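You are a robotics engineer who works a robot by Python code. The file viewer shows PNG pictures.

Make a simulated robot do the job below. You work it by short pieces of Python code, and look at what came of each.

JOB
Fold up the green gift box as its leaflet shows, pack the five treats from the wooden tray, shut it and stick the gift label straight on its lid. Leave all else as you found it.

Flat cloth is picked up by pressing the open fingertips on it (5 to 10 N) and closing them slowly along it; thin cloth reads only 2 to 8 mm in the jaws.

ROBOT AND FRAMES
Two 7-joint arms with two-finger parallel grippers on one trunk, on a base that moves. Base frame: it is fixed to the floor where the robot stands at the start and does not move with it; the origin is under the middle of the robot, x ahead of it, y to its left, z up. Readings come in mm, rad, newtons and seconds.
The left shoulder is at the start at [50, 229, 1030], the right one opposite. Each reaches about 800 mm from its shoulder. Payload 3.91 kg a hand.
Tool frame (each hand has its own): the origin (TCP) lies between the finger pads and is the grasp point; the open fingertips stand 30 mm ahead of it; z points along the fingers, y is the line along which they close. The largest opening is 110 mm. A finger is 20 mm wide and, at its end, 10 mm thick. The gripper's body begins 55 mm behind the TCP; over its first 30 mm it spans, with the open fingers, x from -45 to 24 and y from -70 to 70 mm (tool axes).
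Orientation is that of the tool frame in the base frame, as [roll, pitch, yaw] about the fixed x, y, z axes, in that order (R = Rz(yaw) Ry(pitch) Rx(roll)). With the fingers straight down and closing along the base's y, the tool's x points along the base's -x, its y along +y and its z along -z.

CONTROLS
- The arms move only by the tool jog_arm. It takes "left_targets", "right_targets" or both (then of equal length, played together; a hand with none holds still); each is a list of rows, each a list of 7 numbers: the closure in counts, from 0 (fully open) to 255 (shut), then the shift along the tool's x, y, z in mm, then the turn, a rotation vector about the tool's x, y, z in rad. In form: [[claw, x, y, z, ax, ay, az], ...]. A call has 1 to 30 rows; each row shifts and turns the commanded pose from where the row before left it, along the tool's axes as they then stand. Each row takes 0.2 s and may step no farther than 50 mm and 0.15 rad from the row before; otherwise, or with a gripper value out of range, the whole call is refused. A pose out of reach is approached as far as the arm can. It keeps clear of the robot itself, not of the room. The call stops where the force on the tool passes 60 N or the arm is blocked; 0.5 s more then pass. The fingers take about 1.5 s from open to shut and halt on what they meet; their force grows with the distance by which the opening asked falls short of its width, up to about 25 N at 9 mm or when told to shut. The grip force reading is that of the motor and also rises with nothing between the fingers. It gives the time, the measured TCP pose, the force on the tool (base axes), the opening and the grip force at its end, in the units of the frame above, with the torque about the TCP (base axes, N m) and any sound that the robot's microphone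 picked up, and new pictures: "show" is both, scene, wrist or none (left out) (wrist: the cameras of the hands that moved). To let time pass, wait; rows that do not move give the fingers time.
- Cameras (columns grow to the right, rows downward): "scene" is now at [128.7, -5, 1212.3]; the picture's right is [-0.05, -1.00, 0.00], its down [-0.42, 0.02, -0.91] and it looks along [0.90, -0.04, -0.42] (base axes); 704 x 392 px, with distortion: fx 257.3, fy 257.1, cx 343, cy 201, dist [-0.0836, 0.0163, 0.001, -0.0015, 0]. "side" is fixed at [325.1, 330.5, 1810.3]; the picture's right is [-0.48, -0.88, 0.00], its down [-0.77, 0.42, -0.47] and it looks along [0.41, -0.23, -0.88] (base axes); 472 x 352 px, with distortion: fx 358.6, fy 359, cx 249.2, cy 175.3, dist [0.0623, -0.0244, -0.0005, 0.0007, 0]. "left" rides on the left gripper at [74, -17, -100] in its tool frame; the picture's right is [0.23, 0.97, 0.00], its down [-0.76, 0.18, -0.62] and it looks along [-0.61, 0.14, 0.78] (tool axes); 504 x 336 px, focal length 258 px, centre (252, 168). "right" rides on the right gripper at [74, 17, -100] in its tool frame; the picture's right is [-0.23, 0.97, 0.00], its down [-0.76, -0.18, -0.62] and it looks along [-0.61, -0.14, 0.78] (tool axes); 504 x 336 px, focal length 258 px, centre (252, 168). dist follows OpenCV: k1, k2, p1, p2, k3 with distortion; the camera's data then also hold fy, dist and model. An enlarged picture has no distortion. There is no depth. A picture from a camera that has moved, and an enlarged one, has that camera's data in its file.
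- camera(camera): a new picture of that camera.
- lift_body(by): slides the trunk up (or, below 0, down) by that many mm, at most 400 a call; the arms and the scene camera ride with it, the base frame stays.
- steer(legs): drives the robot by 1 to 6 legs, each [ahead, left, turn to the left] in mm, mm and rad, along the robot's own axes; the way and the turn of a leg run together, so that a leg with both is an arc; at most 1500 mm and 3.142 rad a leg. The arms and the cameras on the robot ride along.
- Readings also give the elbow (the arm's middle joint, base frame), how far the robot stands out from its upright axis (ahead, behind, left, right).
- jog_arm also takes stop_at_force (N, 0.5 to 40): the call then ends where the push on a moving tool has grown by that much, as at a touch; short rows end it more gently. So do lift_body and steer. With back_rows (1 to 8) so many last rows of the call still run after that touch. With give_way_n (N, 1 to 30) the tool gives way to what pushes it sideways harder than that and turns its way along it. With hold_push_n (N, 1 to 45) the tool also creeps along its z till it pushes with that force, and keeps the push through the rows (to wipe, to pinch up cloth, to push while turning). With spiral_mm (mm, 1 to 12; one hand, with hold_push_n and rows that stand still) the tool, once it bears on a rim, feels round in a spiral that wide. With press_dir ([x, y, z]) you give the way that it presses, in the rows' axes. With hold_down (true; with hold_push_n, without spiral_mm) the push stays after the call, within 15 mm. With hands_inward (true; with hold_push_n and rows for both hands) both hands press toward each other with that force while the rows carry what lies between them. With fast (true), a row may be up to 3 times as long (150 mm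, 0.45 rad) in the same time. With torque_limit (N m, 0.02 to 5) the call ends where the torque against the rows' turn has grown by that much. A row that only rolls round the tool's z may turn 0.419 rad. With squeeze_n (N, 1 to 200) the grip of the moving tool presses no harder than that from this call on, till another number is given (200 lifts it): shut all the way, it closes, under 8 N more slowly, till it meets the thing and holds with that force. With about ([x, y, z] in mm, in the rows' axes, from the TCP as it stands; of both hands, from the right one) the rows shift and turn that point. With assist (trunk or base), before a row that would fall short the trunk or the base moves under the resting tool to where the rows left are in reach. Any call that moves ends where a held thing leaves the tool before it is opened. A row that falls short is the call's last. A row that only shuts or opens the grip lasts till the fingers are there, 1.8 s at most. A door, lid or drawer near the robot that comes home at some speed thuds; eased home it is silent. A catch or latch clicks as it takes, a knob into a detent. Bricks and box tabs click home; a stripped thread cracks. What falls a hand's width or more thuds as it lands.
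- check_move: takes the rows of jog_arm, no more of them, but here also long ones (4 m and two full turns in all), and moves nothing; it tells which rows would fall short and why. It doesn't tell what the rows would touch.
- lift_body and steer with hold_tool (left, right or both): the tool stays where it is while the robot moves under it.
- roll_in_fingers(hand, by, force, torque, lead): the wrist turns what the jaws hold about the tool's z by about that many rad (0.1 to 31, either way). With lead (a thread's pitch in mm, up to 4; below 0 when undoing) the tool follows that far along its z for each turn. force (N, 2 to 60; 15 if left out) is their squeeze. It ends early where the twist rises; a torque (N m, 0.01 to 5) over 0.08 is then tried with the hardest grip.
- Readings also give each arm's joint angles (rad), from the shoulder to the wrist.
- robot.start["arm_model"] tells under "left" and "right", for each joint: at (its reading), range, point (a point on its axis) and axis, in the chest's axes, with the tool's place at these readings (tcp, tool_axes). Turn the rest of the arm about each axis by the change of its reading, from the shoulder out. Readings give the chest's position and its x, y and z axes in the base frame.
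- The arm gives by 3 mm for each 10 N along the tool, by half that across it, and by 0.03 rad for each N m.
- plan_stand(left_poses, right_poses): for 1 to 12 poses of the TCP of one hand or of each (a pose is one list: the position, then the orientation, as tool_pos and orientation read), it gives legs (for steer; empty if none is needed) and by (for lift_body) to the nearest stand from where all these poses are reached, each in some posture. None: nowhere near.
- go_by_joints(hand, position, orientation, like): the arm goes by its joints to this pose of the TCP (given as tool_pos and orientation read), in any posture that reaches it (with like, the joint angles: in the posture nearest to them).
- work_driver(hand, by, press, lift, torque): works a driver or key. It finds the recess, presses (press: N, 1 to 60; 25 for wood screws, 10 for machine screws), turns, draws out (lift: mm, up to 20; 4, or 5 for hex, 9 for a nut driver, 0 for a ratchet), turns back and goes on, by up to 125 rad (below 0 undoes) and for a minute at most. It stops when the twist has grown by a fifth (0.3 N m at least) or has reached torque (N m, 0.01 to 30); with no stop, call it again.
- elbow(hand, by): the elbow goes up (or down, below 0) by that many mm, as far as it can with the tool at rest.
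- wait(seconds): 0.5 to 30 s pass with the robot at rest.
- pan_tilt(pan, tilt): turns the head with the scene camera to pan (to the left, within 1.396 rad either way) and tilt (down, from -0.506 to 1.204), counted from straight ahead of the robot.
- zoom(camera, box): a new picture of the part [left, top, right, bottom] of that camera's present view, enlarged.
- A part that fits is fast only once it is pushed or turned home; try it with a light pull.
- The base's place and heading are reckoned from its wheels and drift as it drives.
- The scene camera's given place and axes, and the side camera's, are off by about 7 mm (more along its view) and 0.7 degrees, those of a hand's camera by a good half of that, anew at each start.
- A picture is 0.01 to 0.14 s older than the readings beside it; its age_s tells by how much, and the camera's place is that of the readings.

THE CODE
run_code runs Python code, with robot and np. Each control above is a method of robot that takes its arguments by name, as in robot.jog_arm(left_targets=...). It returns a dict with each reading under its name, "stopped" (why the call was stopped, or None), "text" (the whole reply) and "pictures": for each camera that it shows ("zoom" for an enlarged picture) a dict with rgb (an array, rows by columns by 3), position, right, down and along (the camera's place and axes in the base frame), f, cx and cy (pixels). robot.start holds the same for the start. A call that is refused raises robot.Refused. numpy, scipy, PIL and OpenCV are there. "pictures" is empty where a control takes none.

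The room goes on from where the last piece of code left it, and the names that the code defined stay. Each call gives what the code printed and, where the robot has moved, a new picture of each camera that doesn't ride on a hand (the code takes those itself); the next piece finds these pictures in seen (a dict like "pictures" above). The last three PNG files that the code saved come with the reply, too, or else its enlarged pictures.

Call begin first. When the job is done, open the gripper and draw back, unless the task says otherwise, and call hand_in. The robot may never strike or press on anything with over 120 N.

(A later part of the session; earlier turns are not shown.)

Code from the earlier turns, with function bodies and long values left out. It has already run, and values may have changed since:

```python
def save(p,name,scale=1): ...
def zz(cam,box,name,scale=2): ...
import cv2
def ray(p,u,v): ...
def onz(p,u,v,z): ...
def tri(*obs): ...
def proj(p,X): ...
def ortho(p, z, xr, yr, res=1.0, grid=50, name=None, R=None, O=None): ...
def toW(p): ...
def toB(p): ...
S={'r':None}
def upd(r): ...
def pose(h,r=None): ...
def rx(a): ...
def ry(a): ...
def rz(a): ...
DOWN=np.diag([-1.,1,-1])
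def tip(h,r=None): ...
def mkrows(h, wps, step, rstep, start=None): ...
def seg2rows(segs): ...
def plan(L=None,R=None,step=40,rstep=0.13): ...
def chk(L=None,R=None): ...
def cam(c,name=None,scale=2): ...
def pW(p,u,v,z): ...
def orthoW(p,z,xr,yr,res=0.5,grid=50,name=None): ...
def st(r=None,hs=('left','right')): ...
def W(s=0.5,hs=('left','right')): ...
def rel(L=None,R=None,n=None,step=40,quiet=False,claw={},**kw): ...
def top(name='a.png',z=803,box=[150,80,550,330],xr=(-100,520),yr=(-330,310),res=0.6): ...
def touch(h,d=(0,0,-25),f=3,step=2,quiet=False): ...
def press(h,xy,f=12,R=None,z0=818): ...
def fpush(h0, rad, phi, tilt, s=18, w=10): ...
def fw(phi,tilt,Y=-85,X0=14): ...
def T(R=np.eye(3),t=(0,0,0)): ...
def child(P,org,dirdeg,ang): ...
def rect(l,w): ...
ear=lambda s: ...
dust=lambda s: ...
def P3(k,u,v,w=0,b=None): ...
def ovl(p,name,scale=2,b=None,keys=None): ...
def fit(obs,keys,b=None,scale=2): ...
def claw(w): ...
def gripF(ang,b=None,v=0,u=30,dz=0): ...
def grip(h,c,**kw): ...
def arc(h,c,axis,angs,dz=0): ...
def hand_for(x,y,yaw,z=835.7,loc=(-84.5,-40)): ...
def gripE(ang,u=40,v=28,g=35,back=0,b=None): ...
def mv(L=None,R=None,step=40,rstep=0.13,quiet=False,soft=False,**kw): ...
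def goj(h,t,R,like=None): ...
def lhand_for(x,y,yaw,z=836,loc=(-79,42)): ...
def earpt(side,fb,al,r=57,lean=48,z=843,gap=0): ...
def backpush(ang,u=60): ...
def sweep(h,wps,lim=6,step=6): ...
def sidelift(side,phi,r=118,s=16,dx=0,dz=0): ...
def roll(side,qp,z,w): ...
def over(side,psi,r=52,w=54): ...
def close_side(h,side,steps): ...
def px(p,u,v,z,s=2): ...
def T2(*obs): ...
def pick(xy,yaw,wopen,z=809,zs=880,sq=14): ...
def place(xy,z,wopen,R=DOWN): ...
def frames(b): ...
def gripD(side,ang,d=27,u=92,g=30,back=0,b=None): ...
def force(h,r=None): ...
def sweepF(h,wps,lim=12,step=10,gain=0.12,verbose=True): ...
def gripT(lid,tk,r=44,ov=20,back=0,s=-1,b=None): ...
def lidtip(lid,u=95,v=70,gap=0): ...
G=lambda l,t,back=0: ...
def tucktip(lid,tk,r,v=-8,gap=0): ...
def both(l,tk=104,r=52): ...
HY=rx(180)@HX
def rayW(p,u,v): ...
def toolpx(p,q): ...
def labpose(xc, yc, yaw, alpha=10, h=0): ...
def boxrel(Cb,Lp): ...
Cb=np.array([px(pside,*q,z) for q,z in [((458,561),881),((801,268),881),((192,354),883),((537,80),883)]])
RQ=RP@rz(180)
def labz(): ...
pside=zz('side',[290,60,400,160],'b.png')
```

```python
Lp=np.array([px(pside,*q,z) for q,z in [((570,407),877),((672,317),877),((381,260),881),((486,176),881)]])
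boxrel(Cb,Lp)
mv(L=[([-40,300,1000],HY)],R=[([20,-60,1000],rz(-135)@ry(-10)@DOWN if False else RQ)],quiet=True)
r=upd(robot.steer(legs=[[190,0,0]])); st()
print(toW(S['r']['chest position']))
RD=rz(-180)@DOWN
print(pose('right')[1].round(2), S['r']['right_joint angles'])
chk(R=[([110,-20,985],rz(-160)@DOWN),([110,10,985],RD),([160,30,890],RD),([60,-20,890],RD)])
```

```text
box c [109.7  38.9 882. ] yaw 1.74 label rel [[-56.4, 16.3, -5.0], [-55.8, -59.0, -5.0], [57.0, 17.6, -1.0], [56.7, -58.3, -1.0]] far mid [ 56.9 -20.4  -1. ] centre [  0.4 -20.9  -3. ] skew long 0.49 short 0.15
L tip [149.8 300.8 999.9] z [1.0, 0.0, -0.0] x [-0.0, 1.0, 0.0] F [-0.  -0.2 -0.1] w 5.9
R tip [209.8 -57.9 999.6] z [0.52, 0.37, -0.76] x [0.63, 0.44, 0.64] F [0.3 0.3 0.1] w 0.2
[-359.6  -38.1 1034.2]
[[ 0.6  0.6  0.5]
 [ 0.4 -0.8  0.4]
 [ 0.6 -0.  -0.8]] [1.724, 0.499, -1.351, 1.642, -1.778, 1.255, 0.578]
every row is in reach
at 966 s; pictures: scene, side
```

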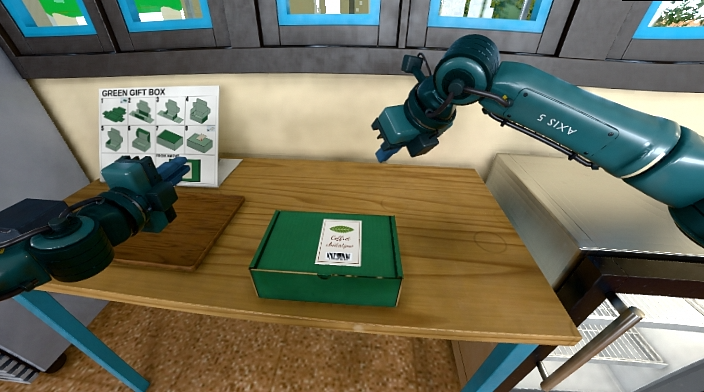

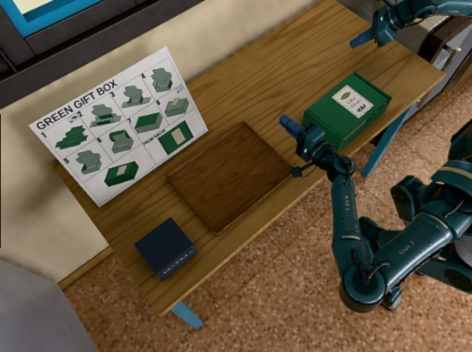

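```python
ps=seen['scene']
Lw=np.array([pW(ps,u,v,z) for u,v,z in [(317,264,877),(360,265,877),(324,220,881),(361,221,881)]]); print(Lw); c=Lw.mean(0)
RD=rz(-178.5)@DOWN
mv(R=[([130,-20,985],rz(-160)@DOWN),([c[0],c[1],930],RD)],quiet=True)
def dab(dx,dy,f=10):
    p=c+rz(1.5)@np.array([dx,dy,0]); z0=879.3+dx*0.04
    mv(R=[([p[0],p[1],z0+14],RD),([p[0],p[1],z0+4],RD)],step=20,quiet=True)
    Rm=pose('right')[1]
    r=upd(robot.jog_arm(right_targets=[[255,0,0,0,0,0,0]]*9,hold_push_n=f))
    print(dx,dy,tip('right'),force('right'),[l[:80] for l in r['text'].split('\n') if 'sound' in l or 'click' in l or 'heard' in l])
    t=tip('right'); mv(R=[([t[0],t[1],z0+14],RD)],step=6,quiet=True)
for d in [(0,0),(44,0),(-44,0)]: dab(*d)
pz=zz('scene',[235,195,420,315],'a.png')
```

```text
[[ 47.3  41.6 877. ]
 [ 52.3 -29.  877. ]
 [158.5  47.9 881. ]
 [162.8 -25.5 881. ]]
0 0 [105.    9.8 879. ] [-1.1 -1.1  9.8] []
44 0 [147.5  11.6 879.5] [-0.6 -1.2 10.7] []
-44 0 [ 61.1   7.5 877.9] [-0.5 -1.2 11.4] []
at 981 s; pictures: scene, side, a.png
```

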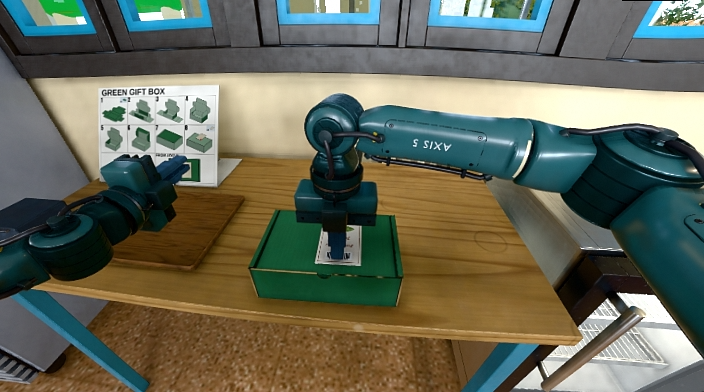

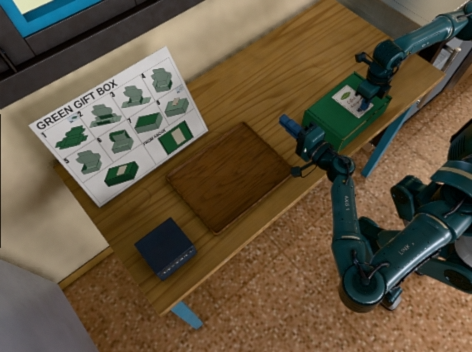

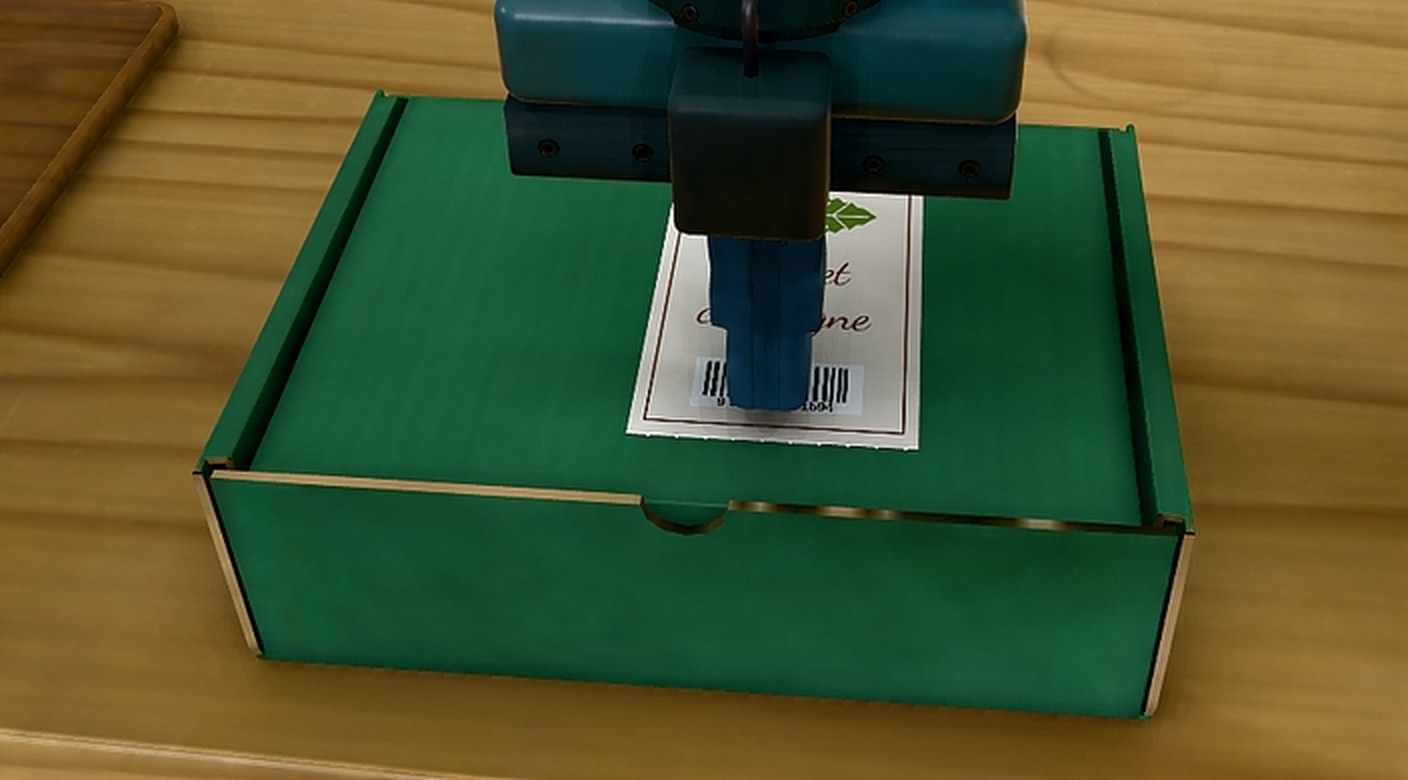

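```python
for d in [(-44,25),(0,25),(44,25),(44,-25),(0,-25),(-44,-25),(-22,0),(22,0)]: dab(*d)
mv(R=[([110,-20,990],RD)],quiet=True)
pr=cam('right','a.png'); pz=zz('scene',[235,195,420,315],'b.png'); pside=zz('side',[290,60,400,160],'c.png')
```

```text
-44 25 [ 60.4  33.2 878.4] [ 0.4  1.  10.5] []
0 25 [103.7  33.9 879.8] [-1.5 -1.7  8.9] []
44 25 [150.3  33.2 880. ] [-0.9 -0.9 10.4] []
44 -25 [152.3 -14.5 879.3] [ 0.1 -1.3 10.5] []
0 -25 [105.7 -16.2 879. ] [-1.5 -0.5  9.7] []
-44 -25 [ 62.  -18.  877.2] [-1.2 -1.3  9.8] []
-22 0 [ 82.3  10.2 878.5] [-1.4 -1.2 10.3] []
22 0 [127.4   9.  879.8] [-0.8 -1.5  9.9] []
at 1016 s; pictures: scene, side, a.png, b.png, c.png
```

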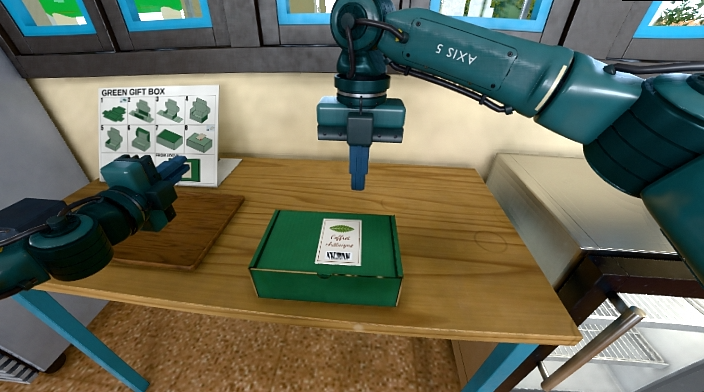

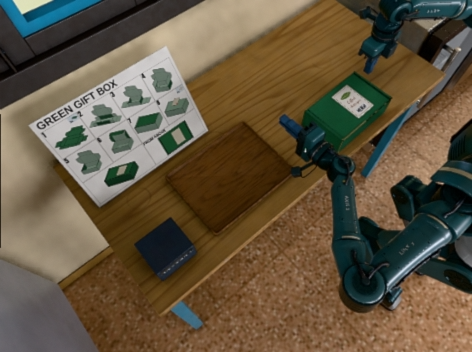

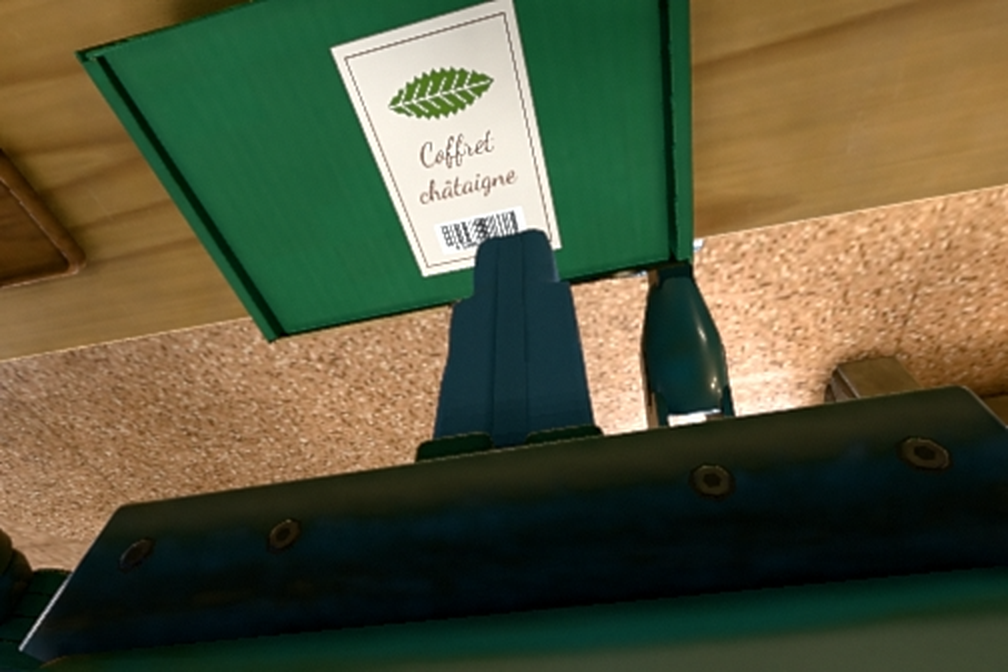

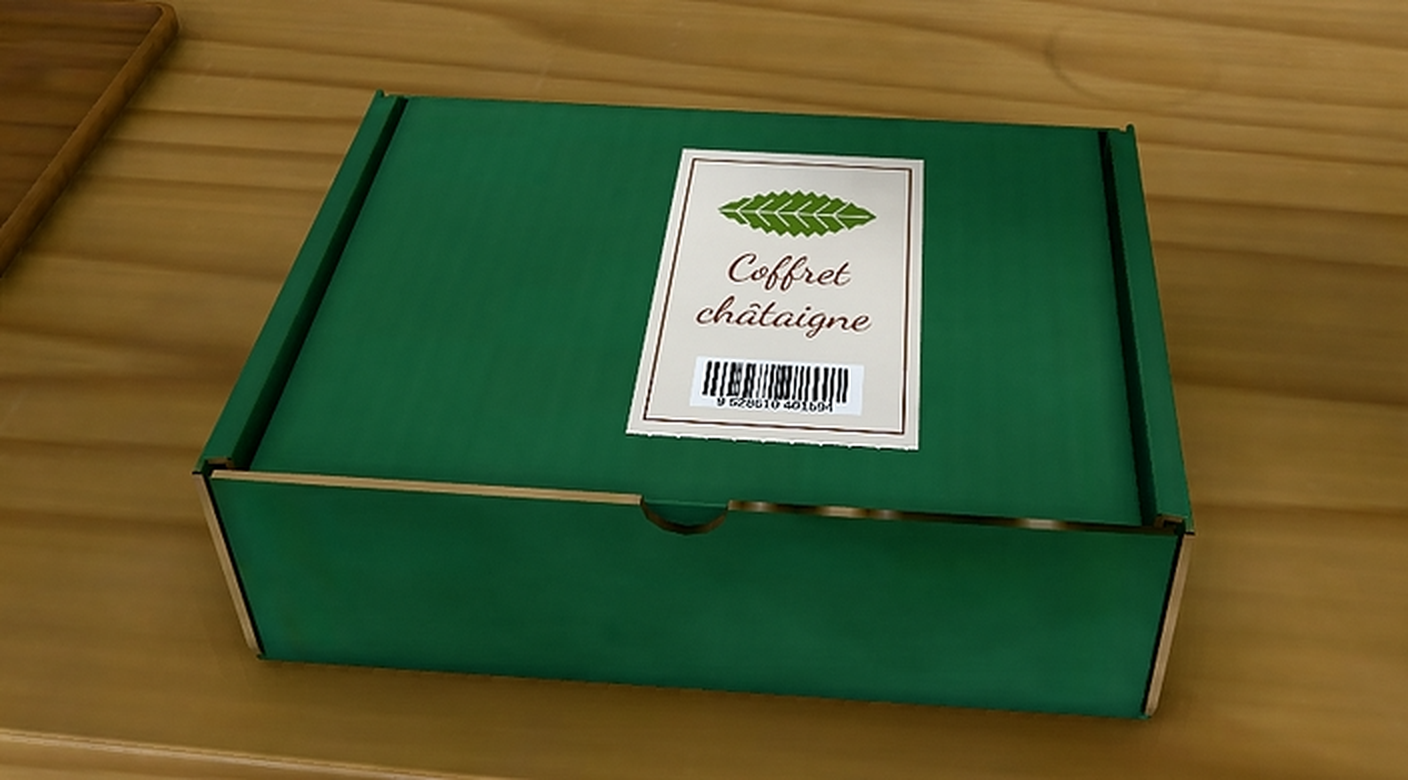

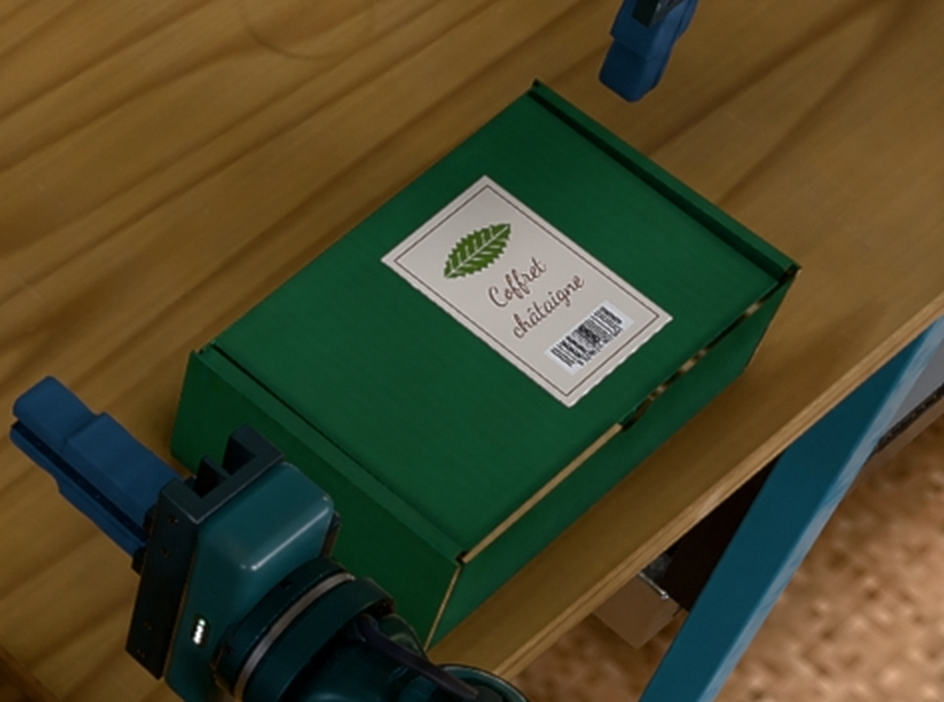

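```python
ref=pz['rgb'].astype(float)
p=c+np.array([-15,0,0])
mv(R=[([p[0],p[1],900],RD),([p[0],p[1],882.5],RD)],step=20,quiet=True)
upd(robot.jog_arm(right_targets=[[255,0,0,0,0,0,0]]*7,hold_push_n=3)); st(None,['right'])
for i in range(2):
    upd(robot.jog_arm(right_targets=[[255,1.2,0,0,0,0,0]]*4,hold_push_n=3)); st(None,['right'])
rel(R=[0,0,15],n=3,quiet=True)
mv(R=[([110,-20,990],RD)],quiet=True)
pz2=zz('scene',[235,195,420,315],'a.png'); pside2=zz('side',[290,60,400,160],'b.png')
g=lambda q,s: cv2.cvtColor(q['rgb'],cv2.COLOR_RGB2GRAY).astype(np.float32)[s]
print('label shift px',cv2.phaseCorrelate(g(pside,np.s_[80:210,185:340]),g(pside2,np.s_[80:210,185:340])))
```

```text
R tip [ 89.8   9.6 880.2] z [0.0, 0.0, -1.0] x [1.0, 0.03, 0.0] F [ 0.8 -0.8  3. ] w 0.2
R tip [ 94.4  10.1 878. ] z [0.0, 0.0, -1.0] x [1.0, 0.03, 0.0] F [-2.2  0.4  2.2] w 0.2
R tip [ 99.    9.5 879.5] z [0.0, 0.0, -1.0] x [1.0, 0.03, 0.0] F [-2.9  0.7  4. ] w 0.2
label shift px ((-0.2565945350962835, 0.22196684341032835), 0.93999029857141)
at 1023 s; pictures: scene, side, a.png, b.png
```

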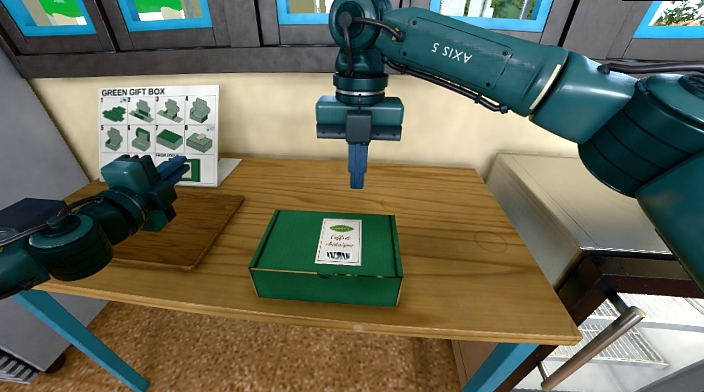

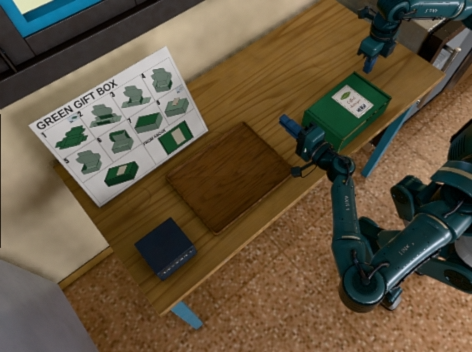

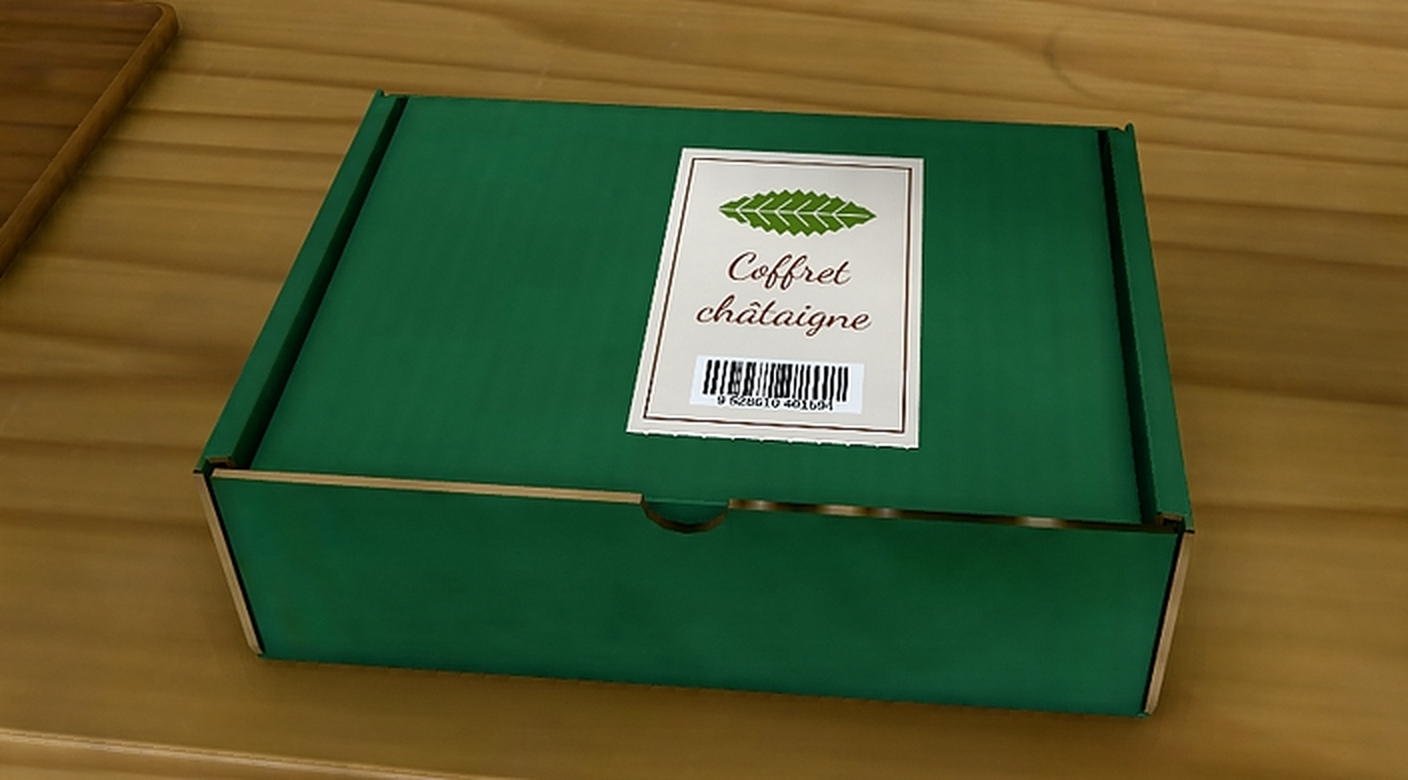

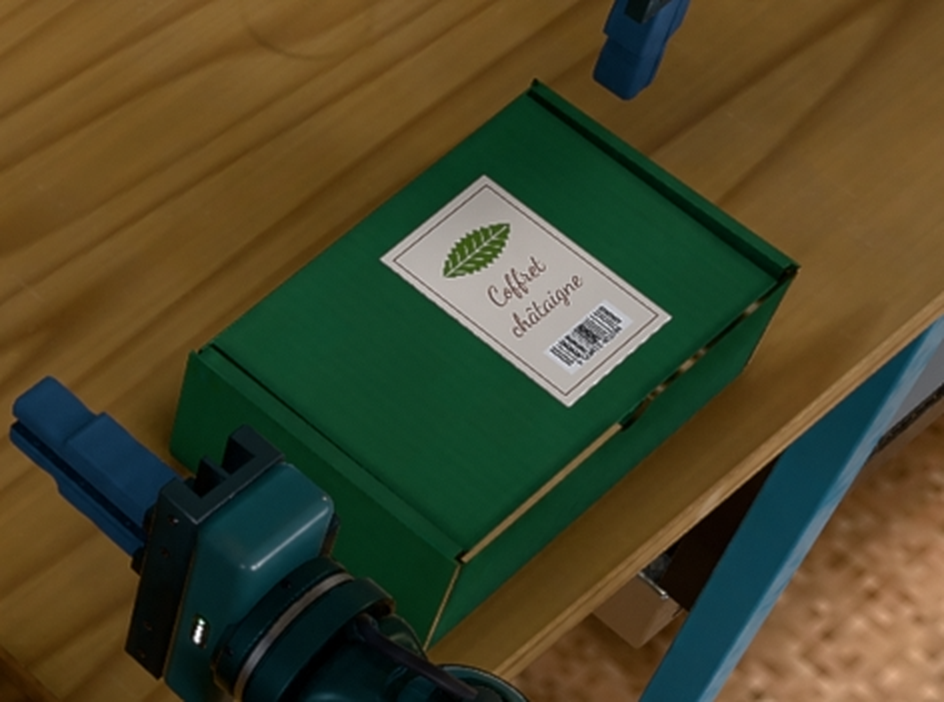

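```python
mv(L=[([140,310,1030],HY,0)],R=[([60,-220,1020],rz(-150)@DOWN,0)])
r=upd(robot.steer(legs=[[-300,0,0]])); W(8)
r=upd(robot.pan_tilt(pan=0.15,tilt=0.55)); save(r['pictures']['scene'],'a.png',2)
zz('side',[20,0,450,330],'b.png'); zz('side',[290,60,400,160],'c.png')
```

```text
L tip [ 141.1  311.8 1030.1] z [1.0, -0.0, 0.0] x [0.0, 1.0, 0.0] F [0.2 0.3 0.8] w 109.9
R tip [  59.6 -219.  1019.6] z [0.01, 0.0, -1.0] x [0.86, 0.5, 0.01] F [ 0.  -0.3 -0.4] w 100.6
L tip [-163.   311.9 1029.9] z [1.0, 0.0, 0.01] x [-0.0, 1.0, 0.0] F [0.3 0.1 0.4] w 109.9
R tip [-242.5 -219.7 1019.8] z [0.0, 0.0, -1.0] x [0.87, 0.5, 0.0] F [ 0.4  1.3 -0.6] w 109.5
at 1036 s; pictures: scene, side, a.png, b.png, c.png
```

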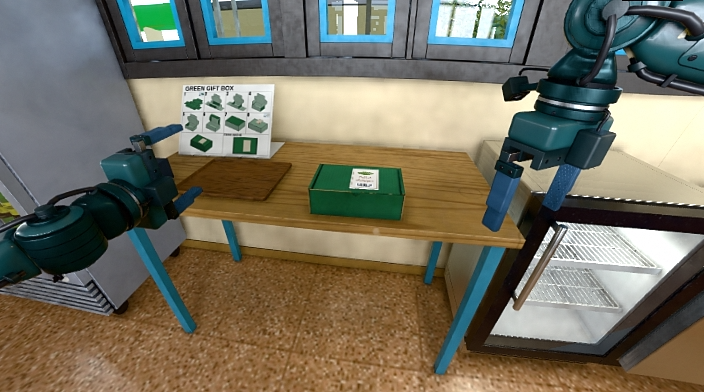

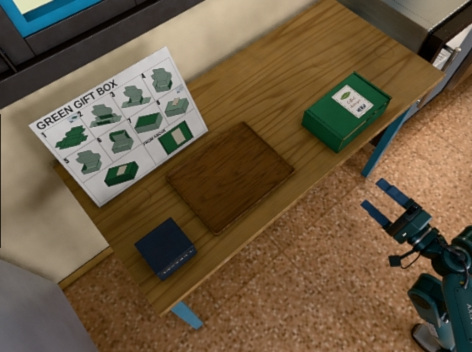

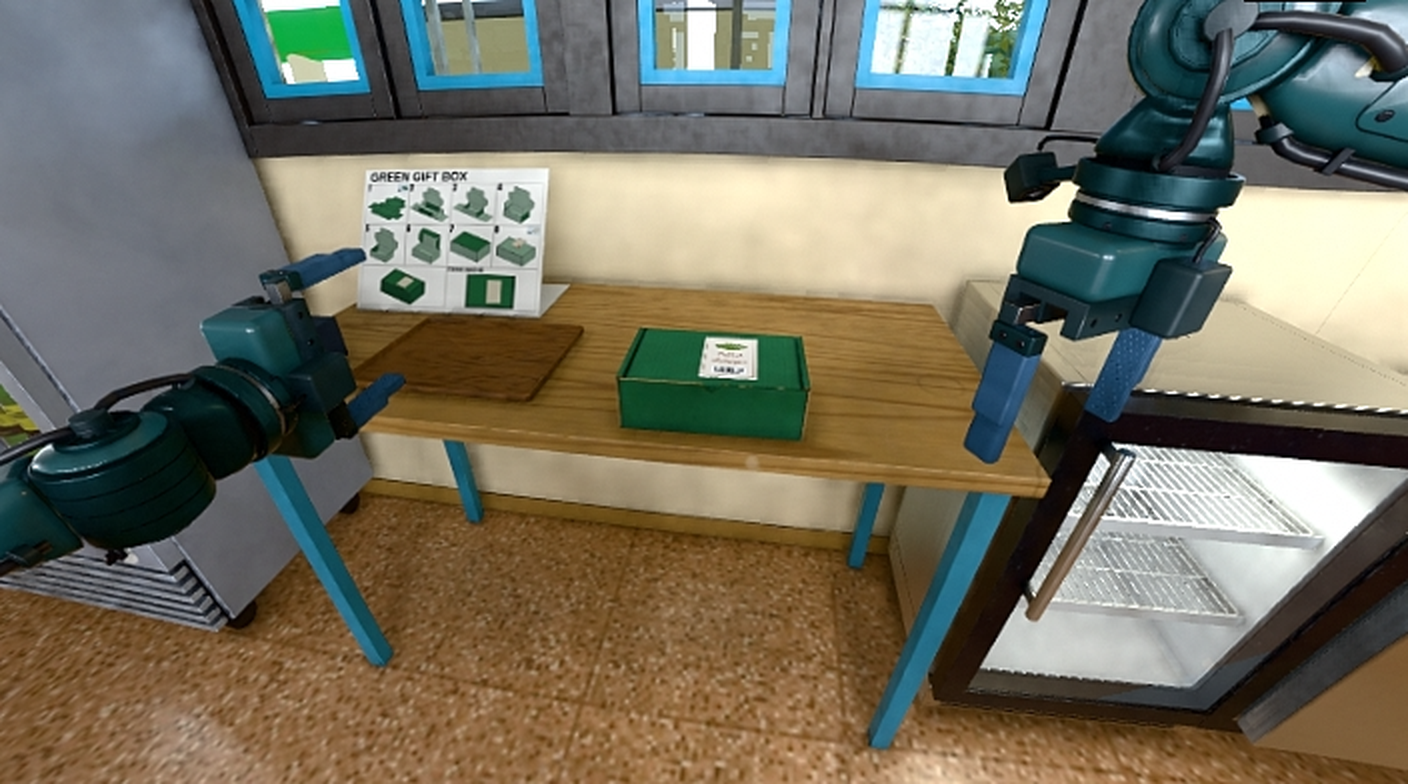

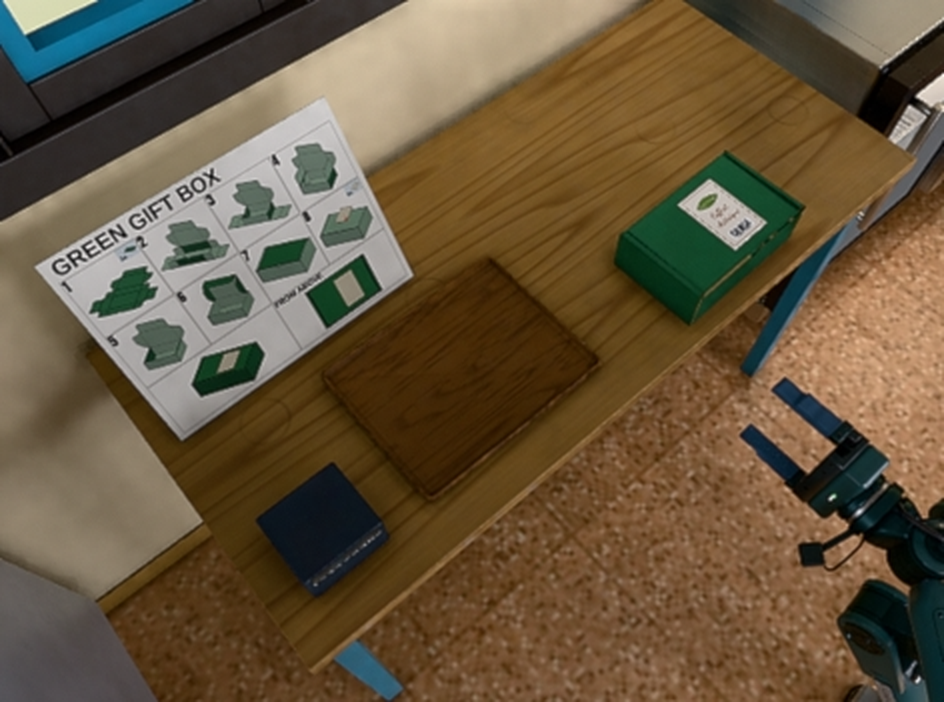

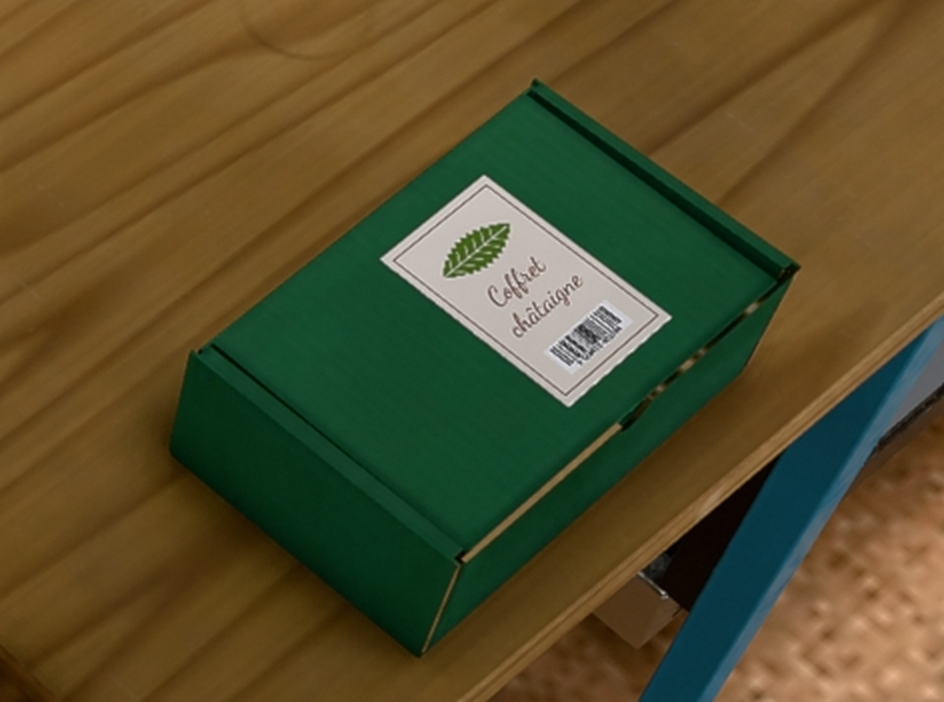

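Request:
hand_in()

```text
Handed in.
```

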